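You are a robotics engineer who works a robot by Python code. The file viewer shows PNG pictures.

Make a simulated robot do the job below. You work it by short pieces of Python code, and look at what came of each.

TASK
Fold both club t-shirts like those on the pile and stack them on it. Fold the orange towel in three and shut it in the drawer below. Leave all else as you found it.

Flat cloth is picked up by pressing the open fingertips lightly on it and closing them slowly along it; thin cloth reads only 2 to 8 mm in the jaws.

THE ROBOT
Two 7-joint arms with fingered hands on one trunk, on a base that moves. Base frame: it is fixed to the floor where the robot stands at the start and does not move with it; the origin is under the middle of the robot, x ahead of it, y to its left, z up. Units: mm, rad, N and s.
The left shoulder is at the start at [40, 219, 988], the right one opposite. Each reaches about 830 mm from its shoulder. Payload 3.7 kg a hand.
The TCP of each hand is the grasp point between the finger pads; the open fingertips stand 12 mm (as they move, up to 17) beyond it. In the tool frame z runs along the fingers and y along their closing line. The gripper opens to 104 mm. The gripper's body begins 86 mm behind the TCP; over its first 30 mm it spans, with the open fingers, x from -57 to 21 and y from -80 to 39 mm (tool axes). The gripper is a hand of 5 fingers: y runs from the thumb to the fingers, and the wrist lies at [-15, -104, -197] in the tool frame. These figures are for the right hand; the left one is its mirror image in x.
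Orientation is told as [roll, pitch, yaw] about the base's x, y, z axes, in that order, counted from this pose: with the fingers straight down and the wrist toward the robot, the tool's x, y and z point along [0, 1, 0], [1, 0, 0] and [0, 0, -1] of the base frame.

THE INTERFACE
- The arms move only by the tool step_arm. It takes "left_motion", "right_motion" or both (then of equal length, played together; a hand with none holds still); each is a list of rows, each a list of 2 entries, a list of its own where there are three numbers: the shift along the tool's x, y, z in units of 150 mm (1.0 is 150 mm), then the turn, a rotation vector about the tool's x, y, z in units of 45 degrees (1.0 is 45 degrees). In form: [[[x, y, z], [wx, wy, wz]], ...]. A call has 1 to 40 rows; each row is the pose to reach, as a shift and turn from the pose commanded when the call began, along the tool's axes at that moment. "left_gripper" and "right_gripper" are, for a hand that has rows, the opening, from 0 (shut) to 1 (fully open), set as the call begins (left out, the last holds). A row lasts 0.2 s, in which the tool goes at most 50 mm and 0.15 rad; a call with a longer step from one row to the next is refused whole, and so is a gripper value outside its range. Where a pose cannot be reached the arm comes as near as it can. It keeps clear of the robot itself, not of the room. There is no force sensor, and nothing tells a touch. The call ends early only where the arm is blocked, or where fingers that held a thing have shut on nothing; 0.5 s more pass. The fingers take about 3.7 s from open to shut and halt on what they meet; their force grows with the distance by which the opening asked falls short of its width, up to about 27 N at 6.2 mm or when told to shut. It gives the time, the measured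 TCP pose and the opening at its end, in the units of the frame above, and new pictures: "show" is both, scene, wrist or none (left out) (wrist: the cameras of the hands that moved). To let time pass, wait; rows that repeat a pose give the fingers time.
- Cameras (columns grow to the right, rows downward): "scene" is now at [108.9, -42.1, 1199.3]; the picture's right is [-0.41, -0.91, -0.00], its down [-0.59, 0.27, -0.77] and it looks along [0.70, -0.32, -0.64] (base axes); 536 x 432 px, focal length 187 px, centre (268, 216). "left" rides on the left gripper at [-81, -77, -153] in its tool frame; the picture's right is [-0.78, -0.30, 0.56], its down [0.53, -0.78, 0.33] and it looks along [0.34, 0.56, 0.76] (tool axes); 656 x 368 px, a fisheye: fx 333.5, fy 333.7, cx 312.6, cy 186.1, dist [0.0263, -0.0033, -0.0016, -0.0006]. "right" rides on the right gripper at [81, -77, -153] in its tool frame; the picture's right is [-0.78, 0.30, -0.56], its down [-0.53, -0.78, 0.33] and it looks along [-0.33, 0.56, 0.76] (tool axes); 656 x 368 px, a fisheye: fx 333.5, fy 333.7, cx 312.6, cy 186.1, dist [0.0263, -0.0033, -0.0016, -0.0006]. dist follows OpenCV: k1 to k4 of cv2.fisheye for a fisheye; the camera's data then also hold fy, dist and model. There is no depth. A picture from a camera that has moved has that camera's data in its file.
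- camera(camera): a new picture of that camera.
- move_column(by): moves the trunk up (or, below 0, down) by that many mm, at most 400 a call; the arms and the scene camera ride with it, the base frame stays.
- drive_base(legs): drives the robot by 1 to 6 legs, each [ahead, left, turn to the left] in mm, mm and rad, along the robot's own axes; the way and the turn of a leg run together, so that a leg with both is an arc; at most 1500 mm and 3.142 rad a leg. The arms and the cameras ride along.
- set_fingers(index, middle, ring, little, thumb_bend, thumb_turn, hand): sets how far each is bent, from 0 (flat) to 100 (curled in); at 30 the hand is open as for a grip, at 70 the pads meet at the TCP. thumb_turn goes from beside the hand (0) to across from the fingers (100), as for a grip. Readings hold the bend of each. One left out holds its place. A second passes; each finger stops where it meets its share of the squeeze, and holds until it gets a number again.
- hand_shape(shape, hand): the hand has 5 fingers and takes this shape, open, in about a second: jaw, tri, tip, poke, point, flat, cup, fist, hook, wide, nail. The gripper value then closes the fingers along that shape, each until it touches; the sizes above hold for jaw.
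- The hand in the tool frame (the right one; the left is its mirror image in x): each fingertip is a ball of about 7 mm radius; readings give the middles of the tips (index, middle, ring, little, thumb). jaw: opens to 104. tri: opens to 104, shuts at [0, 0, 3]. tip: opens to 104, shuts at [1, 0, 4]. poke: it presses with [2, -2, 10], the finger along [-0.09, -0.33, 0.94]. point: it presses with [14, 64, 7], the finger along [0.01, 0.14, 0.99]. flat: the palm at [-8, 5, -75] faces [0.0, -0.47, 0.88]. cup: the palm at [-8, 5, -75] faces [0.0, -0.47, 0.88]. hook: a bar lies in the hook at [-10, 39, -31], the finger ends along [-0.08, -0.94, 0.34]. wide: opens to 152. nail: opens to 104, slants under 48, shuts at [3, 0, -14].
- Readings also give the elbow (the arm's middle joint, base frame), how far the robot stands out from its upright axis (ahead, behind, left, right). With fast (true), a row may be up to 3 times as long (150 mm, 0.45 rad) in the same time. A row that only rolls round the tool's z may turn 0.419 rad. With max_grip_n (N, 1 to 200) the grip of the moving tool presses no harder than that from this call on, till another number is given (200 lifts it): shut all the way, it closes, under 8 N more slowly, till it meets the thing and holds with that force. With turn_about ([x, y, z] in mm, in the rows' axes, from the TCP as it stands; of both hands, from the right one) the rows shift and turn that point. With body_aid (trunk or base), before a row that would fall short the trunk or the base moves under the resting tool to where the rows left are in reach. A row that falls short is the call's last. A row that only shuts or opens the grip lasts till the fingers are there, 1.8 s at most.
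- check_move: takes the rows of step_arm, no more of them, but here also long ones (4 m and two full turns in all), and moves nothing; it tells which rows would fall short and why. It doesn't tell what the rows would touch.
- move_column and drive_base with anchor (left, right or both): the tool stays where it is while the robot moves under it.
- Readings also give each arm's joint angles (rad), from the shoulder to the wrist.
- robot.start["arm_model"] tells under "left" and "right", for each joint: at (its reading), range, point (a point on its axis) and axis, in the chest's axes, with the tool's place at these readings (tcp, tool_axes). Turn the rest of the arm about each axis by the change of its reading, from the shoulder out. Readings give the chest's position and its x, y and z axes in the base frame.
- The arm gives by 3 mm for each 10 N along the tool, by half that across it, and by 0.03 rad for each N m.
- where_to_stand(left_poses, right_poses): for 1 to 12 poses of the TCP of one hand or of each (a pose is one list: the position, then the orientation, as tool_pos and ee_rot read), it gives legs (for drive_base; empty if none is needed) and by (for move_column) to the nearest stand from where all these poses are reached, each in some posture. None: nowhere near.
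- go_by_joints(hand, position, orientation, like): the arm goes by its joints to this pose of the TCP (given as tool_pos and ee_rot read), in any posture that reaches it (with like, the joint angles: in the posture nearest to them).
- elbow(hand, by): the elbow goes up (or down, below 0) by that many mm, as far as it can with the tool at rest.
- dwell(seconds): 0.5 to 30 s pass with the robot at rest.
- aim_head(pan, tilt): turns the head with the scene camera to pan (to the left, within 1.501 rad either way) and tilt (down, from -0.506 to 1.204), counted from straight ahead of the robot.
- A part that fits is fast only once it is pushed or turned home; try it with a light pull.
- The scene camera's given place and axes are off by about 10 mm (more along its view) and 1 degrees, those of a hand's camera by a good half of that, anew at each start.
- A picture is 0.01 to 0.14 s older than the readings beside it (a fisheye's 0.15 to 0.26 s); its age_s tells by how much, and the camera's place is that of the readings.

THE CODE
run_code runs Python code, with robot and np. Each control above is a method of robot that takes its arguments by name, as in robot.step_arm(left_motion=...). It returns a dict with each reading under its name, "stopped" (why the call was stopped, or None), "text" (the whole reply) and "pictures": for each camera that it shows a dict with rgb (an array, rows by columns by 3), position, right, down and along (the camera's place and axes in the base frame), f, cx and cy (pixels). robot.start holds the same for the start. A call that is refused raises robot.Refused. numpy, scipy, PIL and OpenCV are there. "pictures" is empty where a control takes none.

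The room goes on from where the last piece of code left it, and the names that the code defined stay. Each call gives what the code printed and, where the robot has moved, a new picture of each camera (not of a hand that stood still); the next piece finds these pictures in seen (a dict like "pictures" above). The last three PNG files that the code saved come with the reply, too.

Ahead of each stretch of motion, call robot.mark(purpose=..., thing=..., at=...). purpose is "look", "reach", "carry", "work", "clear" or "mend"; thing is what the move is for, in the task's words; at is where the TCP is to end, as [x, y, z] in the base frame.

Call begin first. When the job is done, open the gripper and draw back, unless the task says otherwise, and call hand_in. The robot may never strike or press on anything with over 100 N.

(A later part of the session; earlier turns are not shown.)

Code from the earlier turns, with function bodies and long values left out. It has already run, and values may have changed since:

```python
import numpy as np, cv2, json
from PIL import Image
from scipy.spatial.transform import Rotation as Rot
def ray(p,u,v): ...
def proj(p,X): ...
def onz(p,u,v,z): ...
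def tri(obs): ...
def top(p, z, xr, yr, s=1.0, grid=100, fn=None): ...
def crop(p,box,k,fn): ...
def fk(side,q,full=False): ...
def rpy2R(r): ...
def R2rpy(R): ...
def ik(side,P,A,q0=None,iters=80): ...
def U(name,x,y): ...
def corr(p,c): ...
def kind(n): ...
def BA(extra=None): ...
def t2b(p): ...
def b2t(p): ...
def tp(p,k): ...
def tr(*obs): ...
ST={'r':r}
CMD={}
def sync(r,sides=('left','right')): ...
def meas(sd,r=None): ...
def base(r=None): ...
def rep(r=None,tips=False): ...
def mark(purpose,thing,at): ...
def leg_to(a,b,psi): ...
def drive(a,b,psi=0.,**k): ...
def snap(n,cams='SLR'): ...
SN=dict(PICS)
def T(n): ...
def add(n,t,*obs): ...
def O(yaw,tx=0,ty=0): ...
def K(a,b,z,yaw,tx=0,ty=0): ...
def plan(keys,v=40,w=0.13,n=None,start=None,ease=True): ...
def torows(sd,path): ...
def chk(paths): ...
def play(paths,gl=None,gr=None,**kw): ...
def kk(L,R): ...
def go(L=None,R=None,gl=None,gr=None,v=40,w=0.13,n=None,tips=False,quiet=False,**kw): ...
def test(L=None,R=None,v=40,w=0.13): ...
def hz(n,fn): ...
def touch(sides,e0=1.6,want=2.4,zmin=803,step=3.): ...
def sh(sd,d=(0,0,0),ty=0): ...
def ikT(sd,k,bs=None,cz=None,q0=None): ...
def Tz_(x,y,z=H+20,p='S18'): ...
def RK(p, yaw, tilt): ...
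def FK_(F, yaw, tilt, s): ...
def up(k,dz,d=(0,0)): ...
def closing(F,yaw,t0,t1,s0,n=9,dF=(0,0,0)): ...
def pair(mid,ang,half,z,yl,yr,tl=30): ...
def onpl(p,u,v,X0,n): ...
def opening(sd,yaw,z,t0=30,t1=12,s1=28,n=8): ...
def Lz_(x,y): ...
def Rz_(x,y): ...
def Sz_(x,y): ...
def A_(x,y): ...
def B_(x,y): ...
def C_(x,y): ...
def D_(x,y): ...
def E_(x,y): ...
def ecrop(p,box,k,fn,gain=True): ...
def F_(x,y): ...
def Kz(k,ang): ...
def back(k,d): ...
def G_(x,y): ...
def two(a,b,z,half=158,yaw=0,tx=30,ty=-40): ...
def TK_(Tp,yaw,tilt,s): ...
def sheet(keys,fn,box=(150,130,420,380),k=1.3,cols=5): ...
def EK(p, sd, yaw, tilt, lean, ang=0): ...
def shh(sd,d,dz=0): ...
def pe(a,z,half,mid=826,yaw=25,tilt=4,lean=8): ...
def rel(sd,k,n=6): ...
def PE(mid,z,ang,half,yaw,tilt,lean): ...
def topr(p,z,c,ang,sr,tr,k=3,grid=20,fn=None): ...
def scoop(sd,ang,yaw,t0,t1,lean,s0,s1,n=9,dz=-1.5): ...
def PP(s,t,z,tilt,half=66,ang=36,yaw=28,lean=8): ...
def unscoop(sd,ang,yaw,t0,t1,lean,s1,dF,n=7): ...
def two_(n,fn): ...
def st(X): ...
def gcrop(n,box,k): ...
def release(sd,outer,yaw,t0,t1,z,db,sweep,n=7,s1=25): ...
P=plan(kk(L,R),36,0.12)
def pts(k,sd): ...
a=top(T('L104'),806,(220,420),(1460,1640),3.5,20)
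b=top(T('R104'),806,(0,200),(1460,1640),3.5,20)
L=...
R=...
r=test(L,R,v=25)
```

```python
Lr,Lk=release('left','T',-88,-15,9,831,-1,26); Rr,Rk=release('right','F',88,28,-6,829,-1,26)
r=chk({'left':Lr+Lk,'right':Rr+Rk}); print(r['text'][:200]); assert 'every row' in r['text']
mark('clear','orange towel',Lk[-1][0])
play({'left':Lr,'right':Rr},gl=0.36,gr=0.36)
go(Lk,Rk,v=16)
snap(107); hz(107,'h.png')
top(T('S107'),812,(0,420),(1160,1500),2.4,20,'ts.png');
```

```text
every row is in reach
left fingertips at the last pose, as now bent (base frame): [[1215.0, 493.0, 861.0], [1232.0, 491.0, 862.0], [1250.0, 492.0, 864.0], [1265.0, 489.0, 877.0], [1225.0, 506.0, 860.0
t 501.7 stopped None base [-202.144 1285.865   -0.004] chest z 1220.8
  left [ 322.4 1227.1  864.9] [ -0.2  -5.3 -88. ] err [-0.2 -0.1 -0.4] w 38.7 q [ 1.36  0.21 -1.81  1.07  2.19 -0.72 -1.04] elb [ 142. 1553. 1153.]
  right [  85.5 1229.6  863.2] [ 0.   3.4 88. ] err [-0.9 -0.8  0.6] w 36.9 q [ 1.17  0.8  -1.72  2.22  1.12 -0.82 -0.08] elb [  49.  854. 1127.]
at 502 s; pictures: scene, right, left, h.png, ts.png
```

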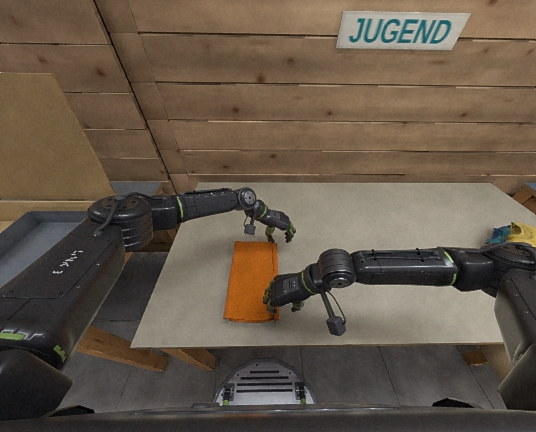

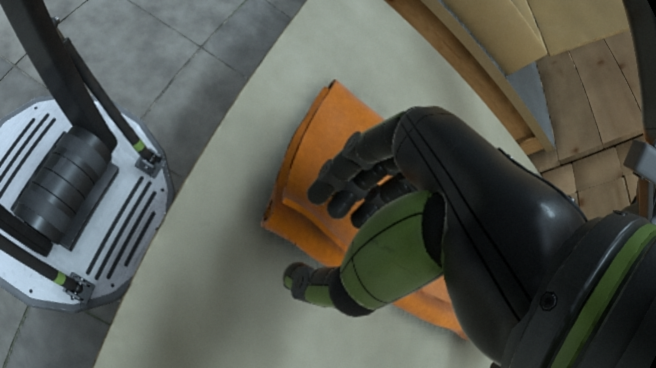

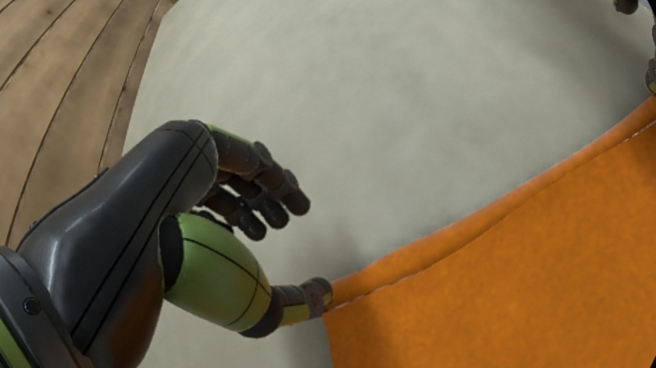

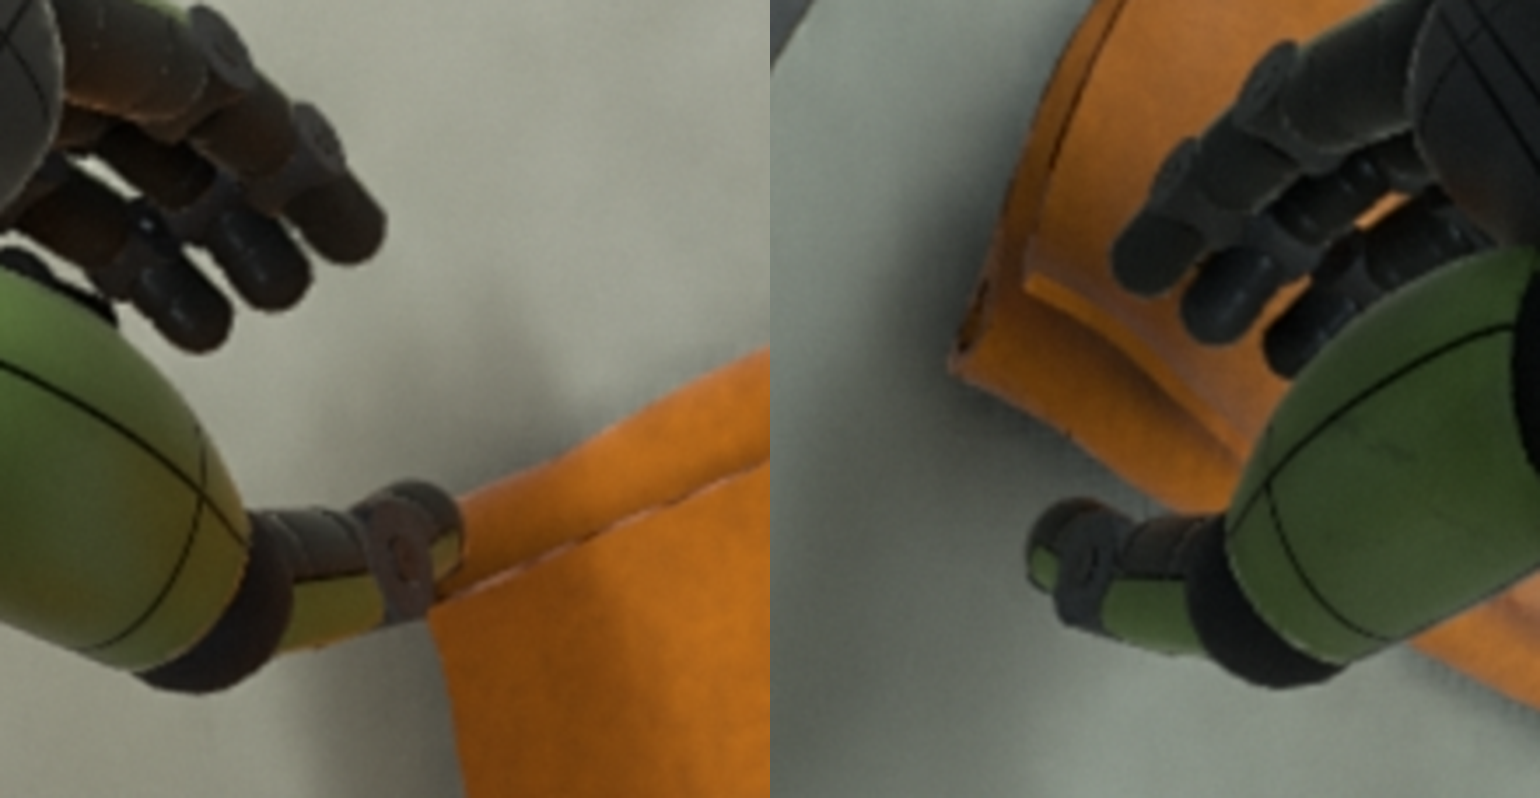

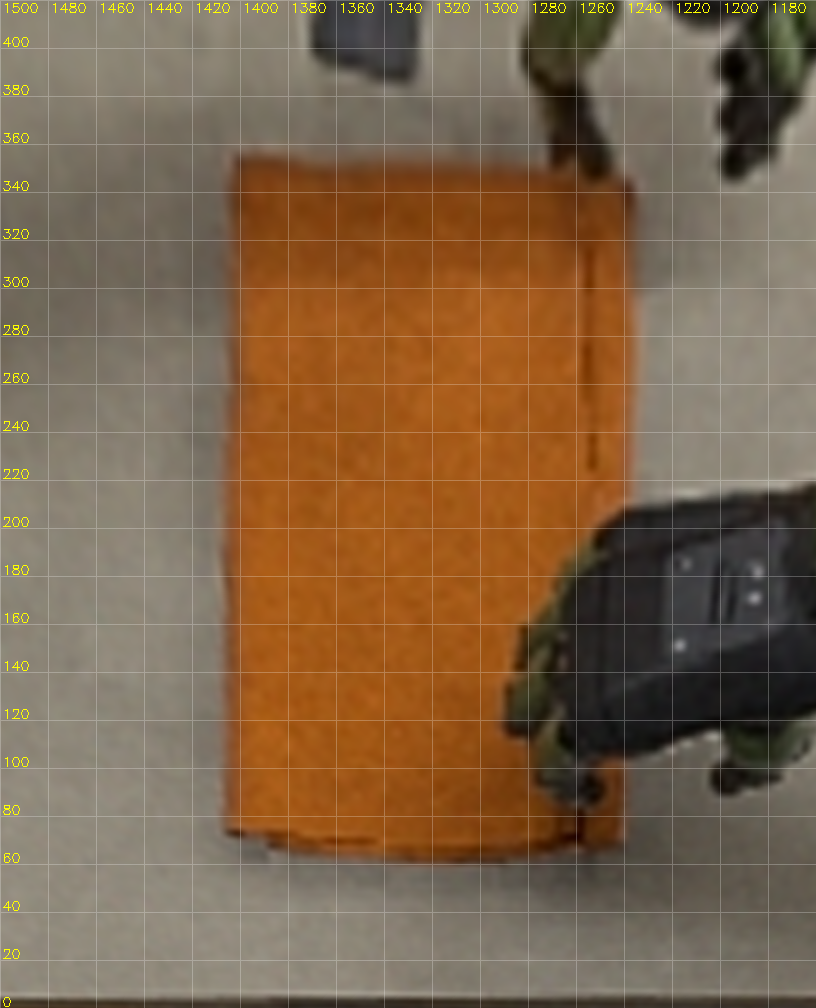

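```python
FL=np.array([310,1362,821.]); FR=np.array([308,1279,821.])
hl=FK_(FL+[0,0,28],-86,8,31); hr=FK_(FR+[0,0,28],86,8,31)
L=[RK([318,1320,880],-87,2),RK([312,1392,868],-86,7),hl]
R=[RK([120,1215,880],88,2),RK([250,1235,872],87,6),hr]
P=plan(kk(L,R),30,0.12)
print(min(np.min(np.linalg.norm(pts(a,'left')[:,None]-pts(b,'right')[None],axis=2)) for a,b in zip(P['left'],P['right'])))
r=chk(P); print(r['text'][:200]); assert 'every row' in r['text']
mark('reach','orange towel',hl[0])
r=play(P,gl=0.46,gr=0.46); rep(r,True)
snap(108); hz(108,'h.png')
Image.fromarray(np.hstack([top(T(c+'108'),812,(200,400),(1200,1440),3,20) for c in 'LR'])).save('tt.png')
```

```text
95.98578124572349
every row is in reach
left fingertips at the last pose, as now bent (base frame): [[1235.0, 637.0, 848.0], [1252.0, 634.0, 849.0], [1269.0, 632.0, 851.0], [1284.0, 629.0, 865.0], [1249.0, 688.0, 842.0
t 505.2 stopped None base [-202.122 1285.768   -0.004] chest z 1220.4
  left [ 307.6 1392.6  849.5] [ -0.2  -7.6 -85.9] err [-0.3 -0.6  0.9] w 47.3 q [ 1.3   0.64 -1.75  1.3   2.26 -0.77 -1.29] elb [  91. 1681. 1146.]
     tips [[-6.3, 31.1, 4.3], [10.5, 30.9, 3.2], [28.2, 32.4, 0.6], [42.4, 33.9, -12.1], [-0.1, -32.3, 3.2]] [52.0, 52.0, 51.0, 52.0, 54.0, 100.0]
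  right [ 305.7 1246.5  849.9] [-0.1 -7.9 86.1] err [-0.1 -1.3  1.3] w 46.3 q [ 1.15  0.52 -1.5   1.3   1.94 -0.81 -1.06] elb [  95.  927. 1107.]
     tips [[6.7, 31.5, 4.2], [-11.1, 30.8, 4.0], [-28.2, 31.3, -0.5], [-41.9, 32.6, -11.6], [0.0, -32.7, 3.5]] [51.0, 52.0, 52.0, 52.0, 52.0, 100.0]
at 505 s; pictures: scene, right, left, h.png, tt.png
```

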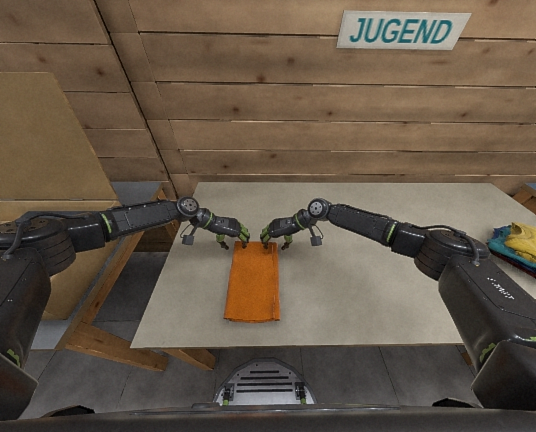

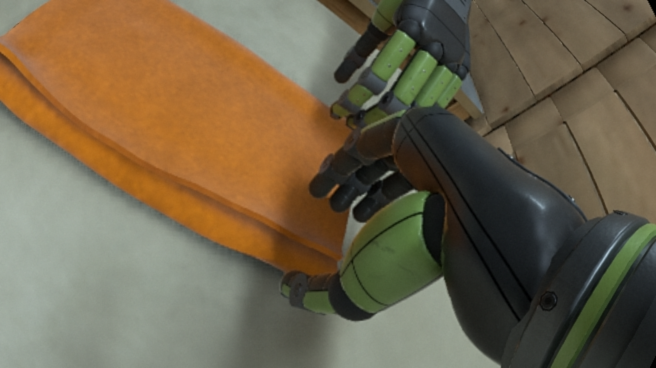

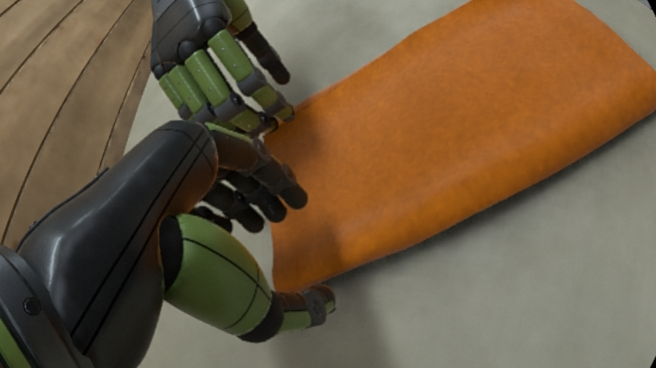

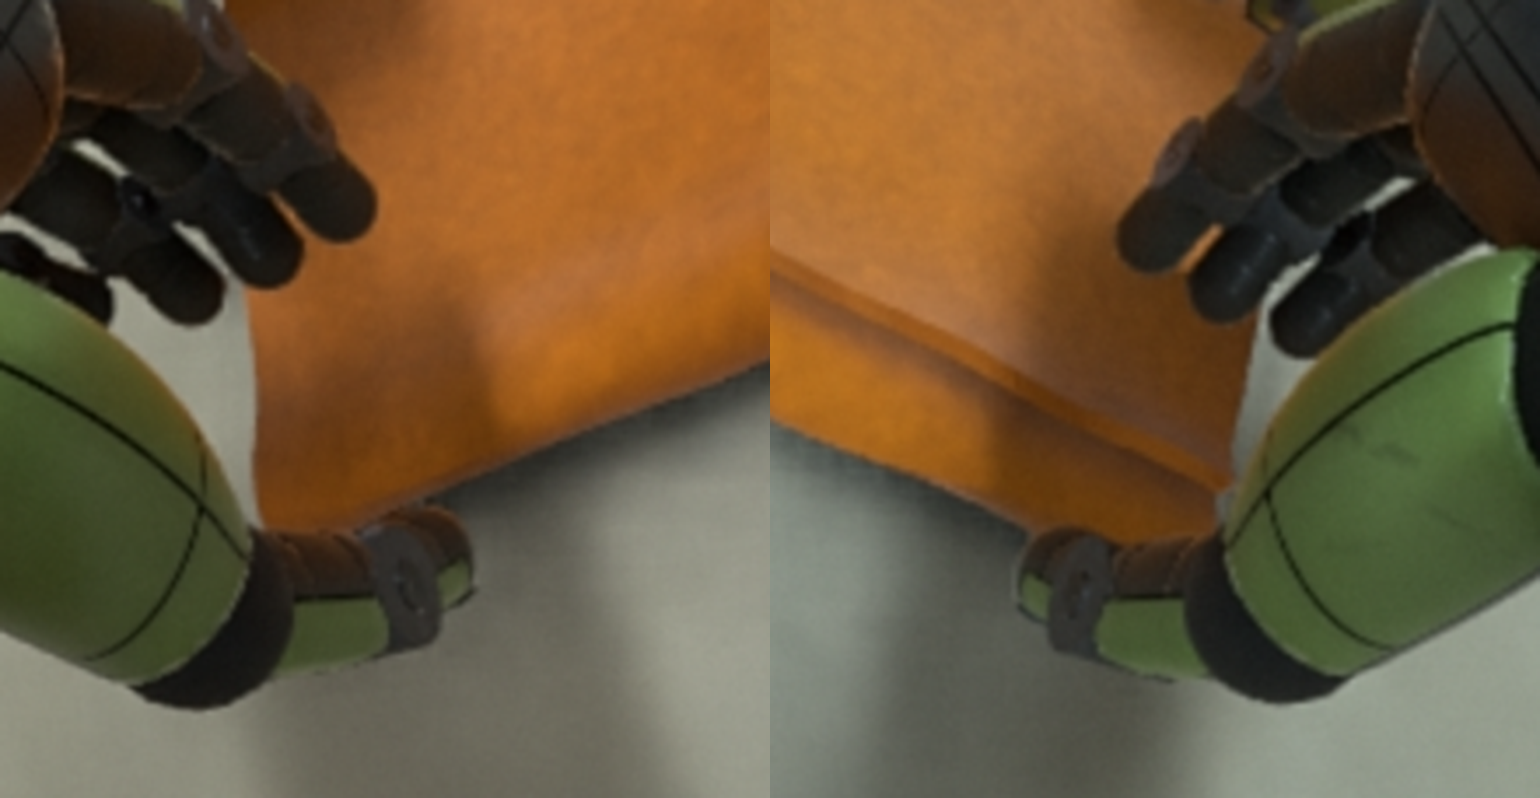

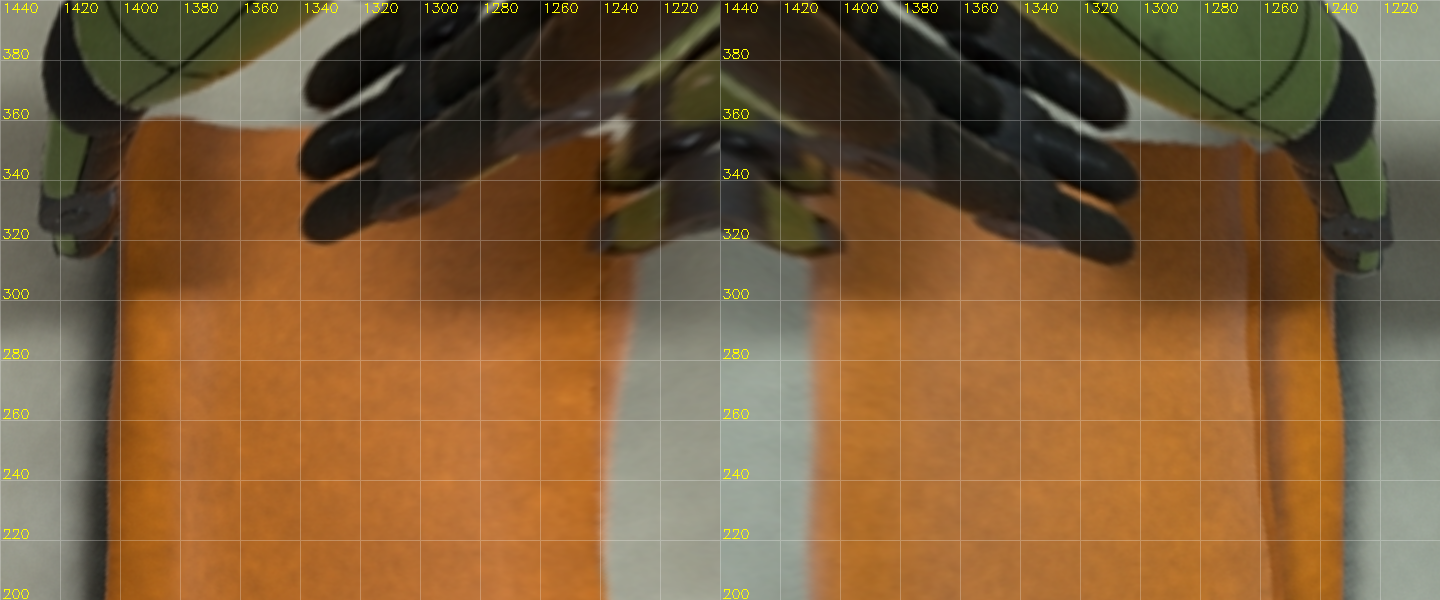

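```python
FL=np.array([314,1358,824.]); FR=np.array([311,1282,824.])
mark('reach','orange towel',FK_(FL,-86,8,31)[0])
go([FK_(FL,-86,8,31)],[FK_(FR,86,8,31)],v=14,quiet=True)
touch(['left','right'],e0=0.8,want=2.2)
def Fnow(sd,s): P,A=CMD[sd]; return P+s*A[:,1]+4*A[:,2]
Lc=closing(Fnow('left',31),-86,8,26,31,9,(0,0,-1.5)); Rc=closing(Fnow('right',31),86,8,26,31,9,(0,0,-1.5))
r=chk({'left':Lc,'right':Rc}); assert 'every row' in r['text'],r['text']
mark('work','orange towel',Lc[-1][0])
r=play({'left':Lc,'right':Rc},gl=0,gr=0); rep(r,True)
snap(109); hz(109,'h.png'); crop(SN['S109'],(190,190,330,340),6,'s.png')
```

```text
touch {'left': (np.float64(819.9), np.float64(815.6)), 'right': (np.float64(821.1), np.float64(817.6))}
t 509.8 stopped None base [-202.024 1285.79    -0.004] chest z 1219.9
  left [ 315.5 1366.5  823.8] [  0.3 -26.  -85.9] err [2.1 0.5 8.8] w 9.1 q [ 1.01  0.57 -1.45  1.03  2.52 -0.89 -1.72] elb [  73. 1660. 1075.]
     tips [[-7.8, 3.2, 4.8], [11.2, 4.3, 4.9], [27.5, 1.1, 1.0], [43.0, 3.6, -12.4], [-1.0, -22.7, 2.0]] [70.0, 70.0, 71.0, 72.0, 56.0, 100.0]
  right [ 310.7 1273.4  824.4] [ -0.2 -26.3  86.2] err [ 0.3 -0.6  7.4] w 1.3 q [ 0.89  0.44 -1.21  1.06  2.19 -0.88 -1.53] elb [  69.  951. 1041.]
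     tips [[7.3, 5.8, 5.4], [-12.2, 5.1, 6.5], [-28.0, 2.2, 0.7], [-42.8, 1.8, -11.8], [1.0, -17.4, 2.3]] [67.0, 70.0, 71.0, 72.0, 64.0, 100.0]
at 511 s; pictures: scene, right, left, h.png, s.png
```

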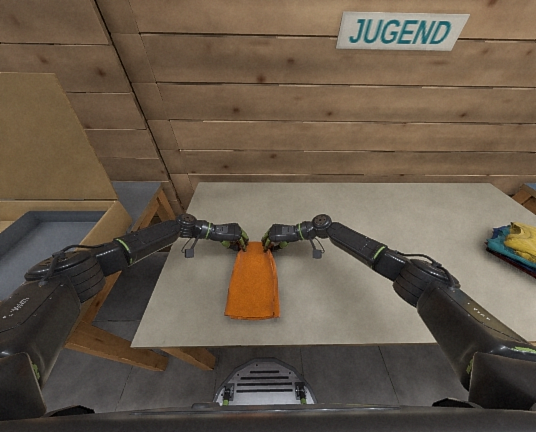

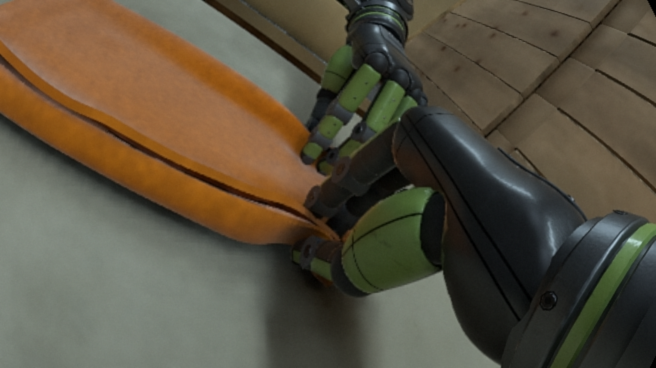

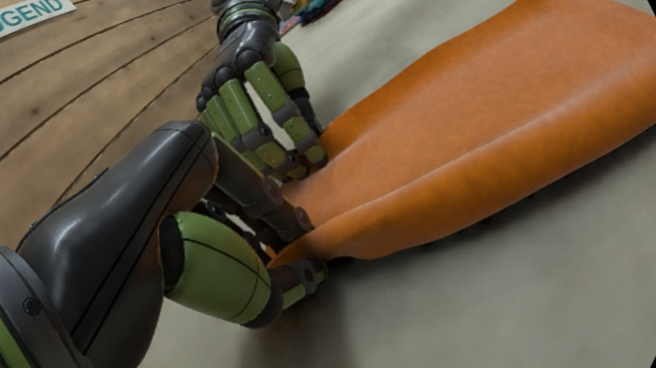

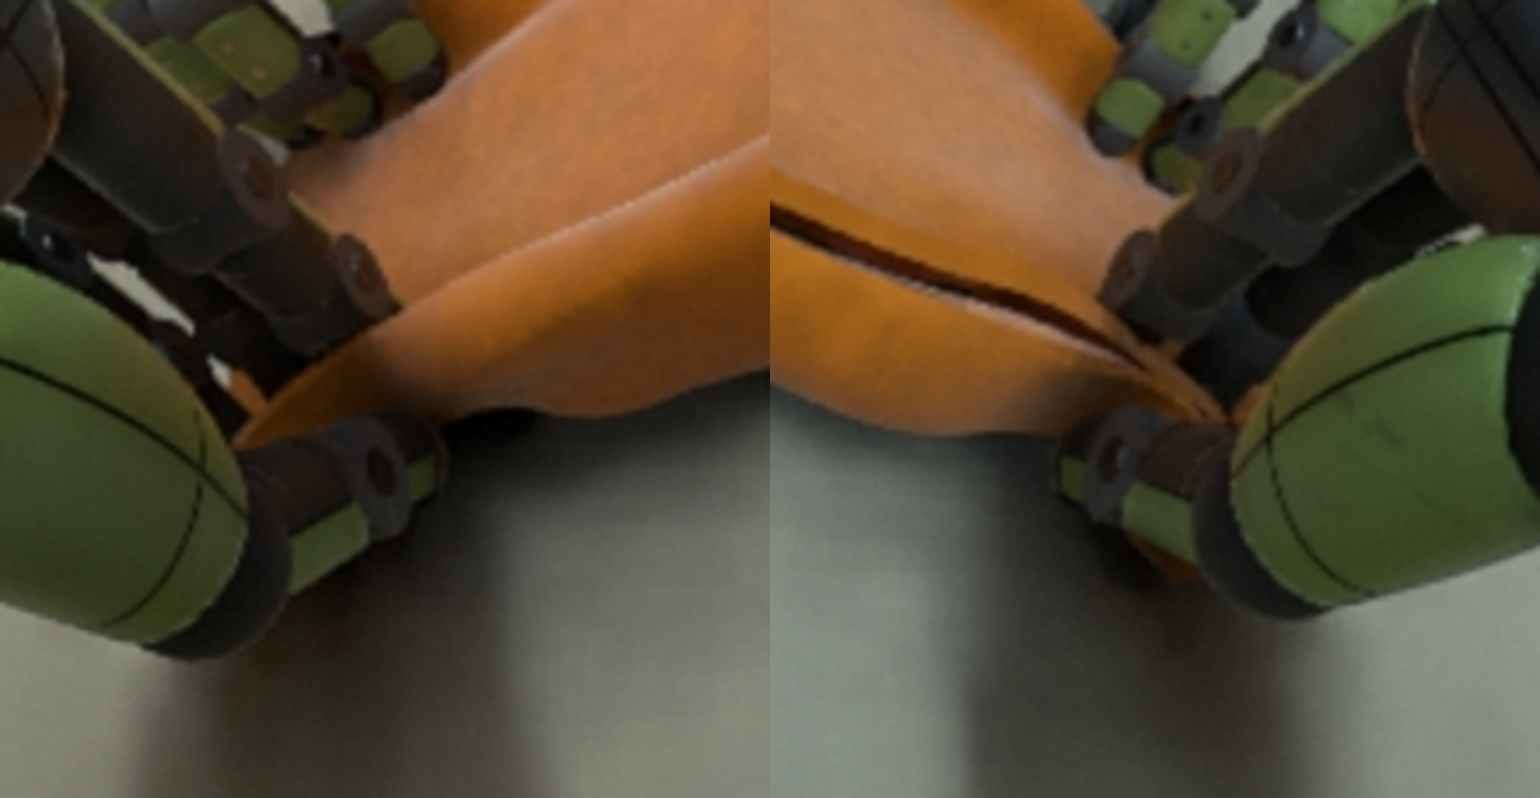

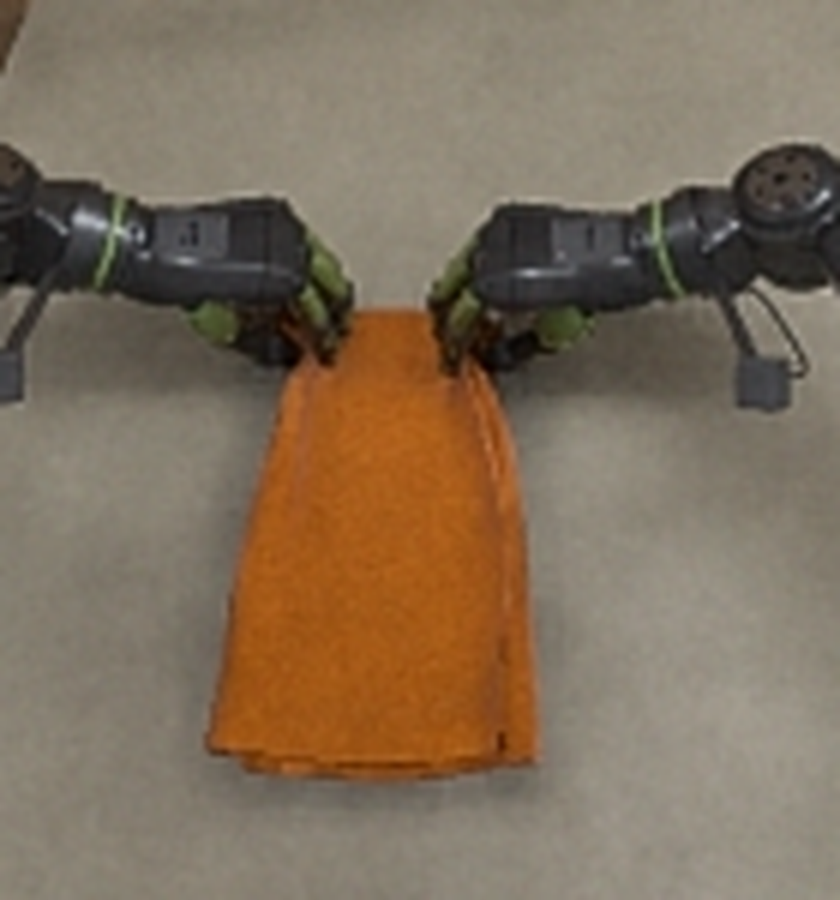

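```python
def SP(a,b,z,tilt,pit,half=49,yaw=86):
    out=[]
    for s in (-1,1):
        A=Rot.from_euler('y',-pit,degrees=True).as_matrix()@RK([0,0,0],s*yaw,tilt)[1]
        out.append((np.array([a,b-s*half,z],float),A))
    return out
print(SP(0,0,0,15,20)[1][1]@[-15,-104,-197])
k0=SP(312,1320,830,26,0,47)
ks=[SP(305,1319,862,24,3),SP(262,1310,965,18,12),SP(195,1296,1075,12,18)]
r=test([k0[0]]+[k[0] for k in ks],[k0[1]]+[k[1] for k in ks]); assert 'every row' in r['text']
mark('carry','orange towel',(195,1296,1075))
go([k0[0]],[k0[1]],n=3,quiet=True)
go([k[0] for k in ks],[k[1] for k in ks],v=26,tips=True)
snap(110); crop(SN['S110'],(190,120,350,340),4,'s.png')
```

```text
[ -51.74192448 -152.12107584  155.02242269]
every row is in reach
left fingertips at the last pose, as now bent (base frame): [[1119.0, 637.0, 1070.0], [1137.0, 635.0, 1075.0], [1151.0, 635.0, 1083.0], [1161.0, 635.0, 1100.0], [1127.0, 654.0, 1070.0]]
right fingertips at the last pose, as now bent (base frame): [[1100.0, 553.0, 1071.0], [1117.0, 545.0, 1076.0], [1128.0, 537.0, 1084.0], [1136.0, 532.0, 1100.0], [1100.0, 533.0, 1070.0]]
t 514.6 stopped None base [-202.122 1285.768   -0.004] chest z 1221.2
  left [ 194.1 1343.5 1074.9] [ 18.4 -12.8 -90.1] err [-0.9 -1.5 -0.1] w 0.0 q [ 1.7   0.98 -1.65  2.22  1.66 -0.63 -0.42] elb [  28. 1757. 1246.]
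     tips [[-5.7, 2.5, 3.8], [12.9, 2.2, 4.6], [27.9, 0.3, 0.6], [43.6, 2.2, -12.1], [-1.6, -14.3, 1.9]] [70.0, 71.0, 72.0, 72.0, 63.0, 100.0]
  right [ 193.5 1246.9 1076. ] [-18.4 -13.1  90.3] err [-1.5 -0.1  1. ] w 0.0 q [ 1.53  0.92 -1.45  2.21  1.56 -0.73 -0.35] elb [  42.  826. 1215.]
     tips [[7.0, 5.0, 5.0], [-13.9, 4.4, 5.8], [-27.8, 0.2, -0.8], [-42.8, 1.8, -11.8], [1.0, -13.6, 4.2]] [67.0, 70.0, 72.0, 72.0, 68.0, 100.0]
at 516 s; pictures: scene, right, left, s.png
```

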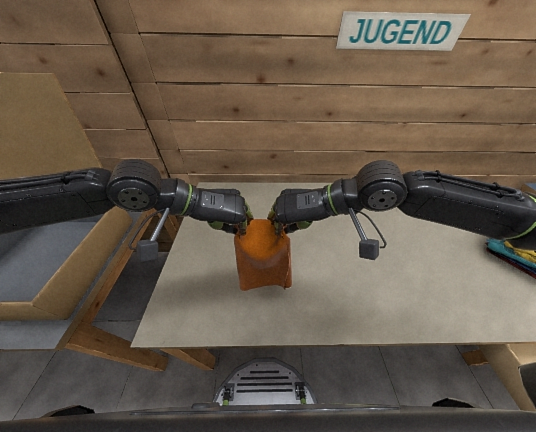

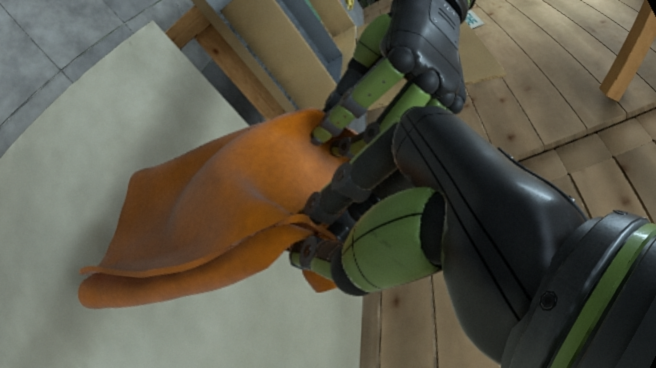

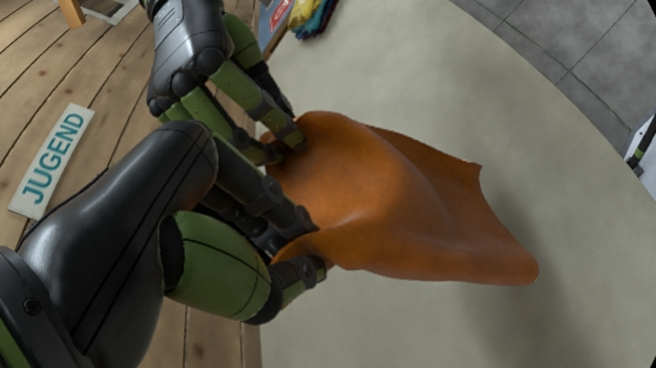

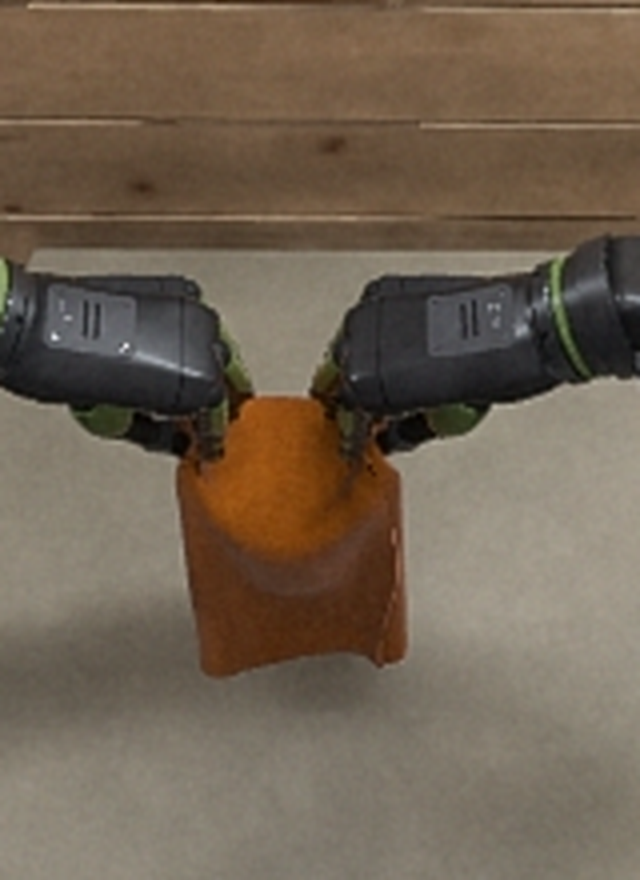

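```python
print('left',tri([(T('S110'),243.5,288.5),(T('L110'),537,272),(T('R110'),133,175)]))
print('right',tri([(T('S110'),289.5,284.5),(T('R110'),82,296),(T('L110'),481,166)]))
for ba in (-570,-600):
    bs=np.array([ba,340,0.]); ql=qr=None; print(ba)
    for a,z,tl,pt in [(-200,1075,12,18),(-245,930,12,18),(-225,880,13,18),(-140,790,14,18),(-62,705,15,20)]:
        k=SP(a,340,z,tl,pt); x=ikT('left',k[0],bs,1220,ql); y=ikT('right',k[1],bs,1220,qr); ql,qr=x[0],y[0]; print('  ',a,z,x[0],x[1],y[0],y[1])
```

```text
left (array([ 143.6, 1351.1,  849.4]), [2.4, 3.0, 3.4])
right (array([ 152.9, 1208.2,  844.9]), [5.2, 2.6, 7.3])
-570
   -200 1075 [ 1.73  0.97 -1.67  2.31  1.55 -0.62 -0.26] 0.1 [ 1.53  0.99 -1.45  2.31  1.52 -0.73 -0.29] 0.4
   -245 930 [ 1.3   0.98 -1.82  2.36  0.77 -0.48  0.04] 0.0 [ 1.15  1.   -1.65  2.36  0.87 -0.53 -0.11] 0.4
   -225 880 [ 1.21  0.93 -1.86  2.19  0.72 -0.34 -0.01] 0.1 [ 1.08  0.95 -1.71  2.19  0.85 -0.39 -0.19] 0.1
   -140 790 [ 1.33  0.64 -2.18  1.68  0.91  0.09 -0.11] 0.0 [ 1.39  0.6  -2.29  1.68  1.24  0.17 -0.37] 0.1
   -62 705 [ 1.22  0.3  -2.43  1.03  0.89  0.51  0.13] 0.0 [ 1.25  0.26 -2.54  1.02  1.03  0.56  0.07] 0.1
-600
   -200 1075 [ 1.7   0.94 -1.66  2.2   1.64 -0.63 -0.39] 0.1 [ 1.52  0.95 -1.45  2.2   1.59 -0.74 -0.39] 0.3
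   -245 930 [ 1.35  0.95 -1.82  2.26  0.94 -0.43 -0.09] 0.0 [ 1.19  0.97 -1.64  2.26  1.02 -0.5  -0.23] 0.1
   -225 880 [ 1.27  0.89 -1.88  2.1   0.92 -0.29 -0.17] 0.1 [ 1.13  0.92 -1.71  2.1   1.04 -0.36 -0.35] 0.2
   -140 790 [ 1.49  0.48 -2.44  1.56  1.19  0.29 -0.18] 0.1 [ 1.52  0.45 -2.51  1.56  1.28  0.35 -0.23] 0.2
   -62 705 [ 1.22  0.2  -2.54  0.83  0.89  0.63  0.27] 0.1 [ 1.21  0.2  -2.54  0.83  0.89  0.63  0.27] 0.1
at 516 s; pictures: none, as the robot has not moved
```

```python
mark('carry','orange towel',(-220,345,1075))
c=base(); Rz=Rot.from_euler('z',-c[2]).as_matrix()[:2,:2]
w1=np.array([-600,880.]); w2=np.array([-615,338.])
l1=Rz@(w1-c[:2]); l2=Rz@(w2-w1)
r=robot.drive_base(legs=[[float(l1[0]),float(l1[1]),0.],[float(l2[0]),float(l2[1]),float(-c[2])]]); ST['r']=r; sync(r); rep(r,True)
snap(111); Image.fromarray(gcrop('S111',(160,150,380,370),4)).save('s.png')
```

```text
t 523.4 stopped None base [-610.505  329.869    0.003] chest z 1221.1
  left [-210.9  390.6 1075.1] [ 18.4 -12.8 -89.6] err [0. 0. 0.] w 0.0 q [ 1.7   0.98 -1.65  2.22  1.66 -0.63 -0.42] elb [-380.  802. 1246.]
     tips [[-5.7, 2.5, 3.8], [12.9, 2.2, 4.6], [27.9, 0.3, 0.6], [43.6, 2.2, -12.1], [-1.6, -14.3, 1.9]] [70.0, 71.0, 72.0, 72.0, 63.0, 100.0]
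  right [-210.3  294.  1076.3] [-18.4 -13.   90.7] err [0. 0. 0.] w 0.0 q [ 1.53  0.92 -1.45  2.21  1.56 -0.73 -0.35] elb [-357. -128. 1215.]
     tips [[7.0, 5.0, 5.0], [-13.9, 4.4, 5.8], [-27.8, 0.2, -0.8], [-42.8, 1.8, -11.8], [1.0, -13.6, 4.2]] [67.0, 70.0, 72.0, 72.0, 68.0, 100.0]
at 524 s; pictures: scene, right, left, s.png
```

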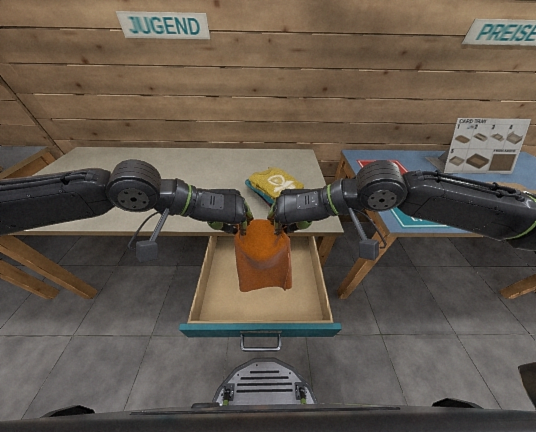

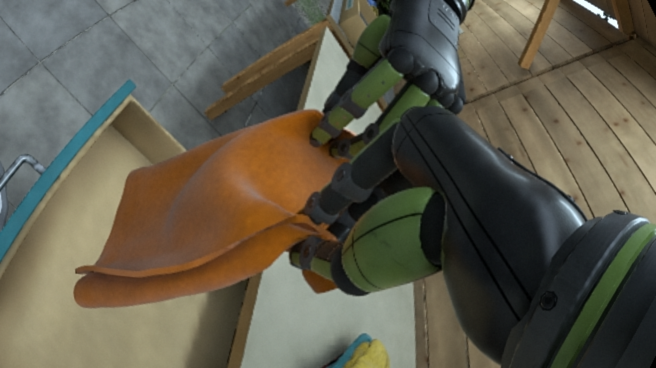

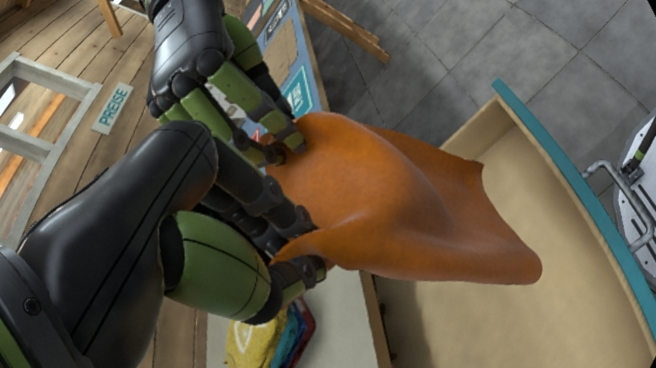

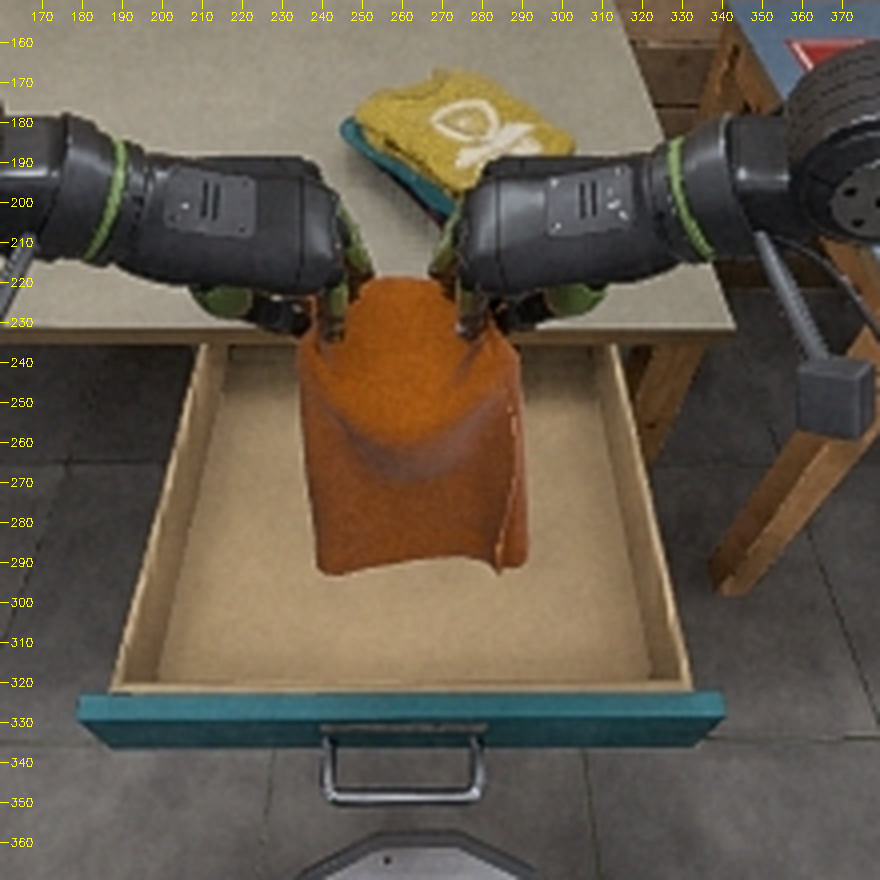

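```python
for z in (665,675,685):
    print(z,'S floor lines',onz(T('S111'),199.3,319,z).round(),onz(T('S111'),322.5,319,z).round(),onz(T('S111'),215.5,240,z).round(),'R corner',onz(T('R111'),112,124,z).round(),'L corner',onz(T('L111'),514,121,z).round())
print('top corners',onz(T('S111'),190.5,320,753).round(),onz(T('S111'),330,320,753).round(),'table edge',onz(T('S111'),200,231,804).round())
print('left',tri([(T('S111'),242,292.5),(T('L111'),540,270),(T('R111'),131,174)]))
print('right',tri([(T('S111'),289,290),(T('R111'),77,296),(T('L111'),482,165)]))
r=robot.move_column(by=-115); ST['r']=r; sync(r); rep(r)
ks=[SP(-240,345,915,12,18),SP(-236,345,897,12,18),SP(-190,345,868,13,18),SP(-130,344,812,14,18),SP(-88,343,757,15,19),SP(-62,342,712,16,20)]
r=test([k[0] for k in ks],[k[1] for k in ks],v=22)
```

```text
665 S floor lines [-294.  566.  665.] [-295.  116.  665.] [ 63. 576. 665.] R corner [-314.  571.  665.] L corner [-312.   99.  665.]
675 S floor lines [-297.  563.  675.] [-298.  119.  675.] [ 56. 572. 675.] R corner [-315.  563.  675.] L corner [-313.  107.  675.]
685 S floor lines [-300.  560.  685.] [-300.  122.  685.] [ 48. 569. 685.] R corner [-315.  556.  685.] L corner [-313.  115.  685.]
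top corners [-322.  566.  753.] [-322.  117.  753.] table edge [  5. 604. 804.]
left (array([-267.6,  397.1,  848.7]), [4.5, 4.8, 0.7])
right (array([-257.6,  252.6,  841. ]), [3.6, 5.4, 2.0])
t 526.1 stopped None base [-610.46   329.674    0.003] chest z 1104.3
  left [-211.2  388.   960.7] [ 18.4 -13.  -89.7] err [0. 0. 0.] w 0.0 q [ 1.72  0.97 -1.66  2.21  1.67 -0.62 -0.42] elb [-380.  801. 1131.]
  right [-211.2  292.8  961.9] [-18.4 -13.1  90.8] err [0. 0. 0.] w 0.0 q [ 1.53  0.92 -1.44  2.2   1.57 -0.74 -0.36] elb [-358. -128. 1099.]
every row is in reach
left fingertips at the last pose, as now bent (base frame): [[660.0, -234.0, 706.0], [678.0, -236.0, 712.0], [691.0, -235.0, 721.0], [701.0, -235.0, 737.0], [668.0, -219.0, 705.0]]
right fingertips at the last pose, as now bent (base frame): [[639.0, -322.0, 705.0], [659.0, -329.0, 711.0], [668.0, -337.0, 720.0], [676.0, -342.0, 737.0], [641.0, -341.0, 703.0]]
at 527 s; pictures: scene, right, left
```

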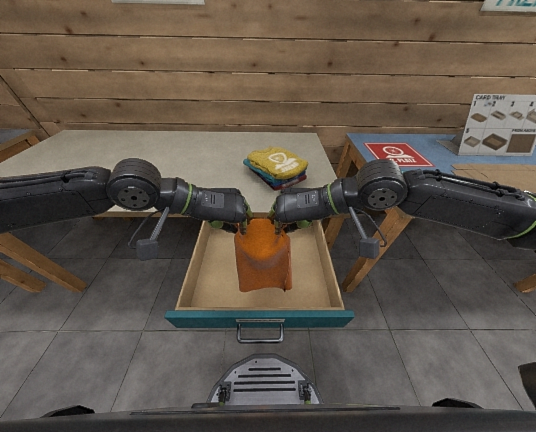

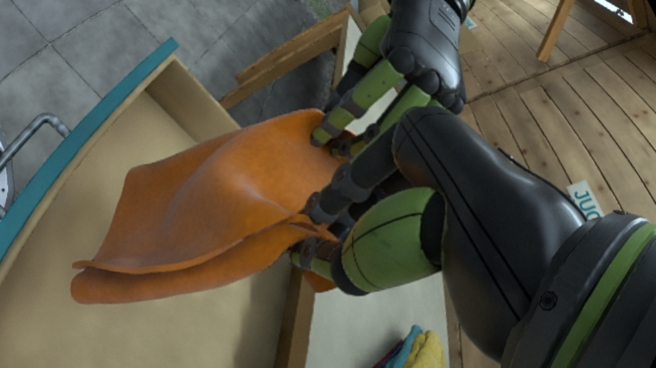

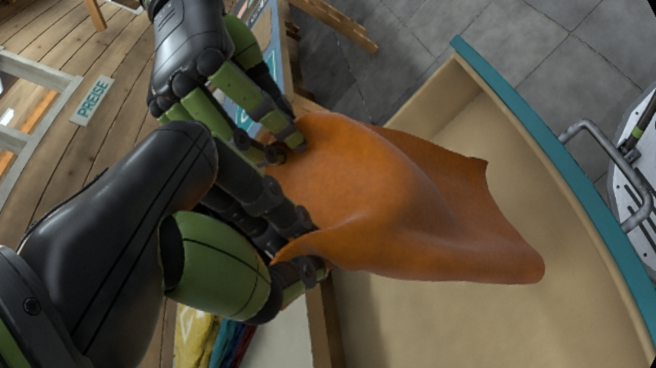

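```python
ks=[SP(-236,346,925,12,18),SP(-236,348,900,12,18),SP(-190,348,868,13,18),SP(-130,346,812,14,18),SP(-90,344,757,15,19),SP(-66,343,716,16,20)]
mark('carry','orange towel',(-60,342,697))
go([k[0] for k in ks],[k[1] for k in ks],v=20)
snap(112); Image.fromarray(gcrop('S112',(160,180,380,350),5)).save('s.png'); two_(112,'h.png')
top(T('S112'),685,(-360,60),(100,580),2,20,'ts.png');
```

```text
t 531.1 stopped None base [-610.46   329.674    0.003] chest z 1106.2
  left [-67.1 392.7 715.8] [ 20.6 -16.3 -91.7] err [-1.1  0.7 -0.2] w 0.0 q [ 1.    0.61 -1.43  1.31  2.1  -0.56 -1.59] elb [-341.  717.  964.]
  right [-66.9 295.1 715.6] [-20.8 -16.3  92. ] err [-0.9  1.1 -0.4] w 0.0 q [ 0.97  0.57 -1.38  1.31  1.98 -0.55 -1.49] elb [-335.  -42.  953.]
at 531 s; pictures: scene, right, left, s.png, h.png, ts.png
```

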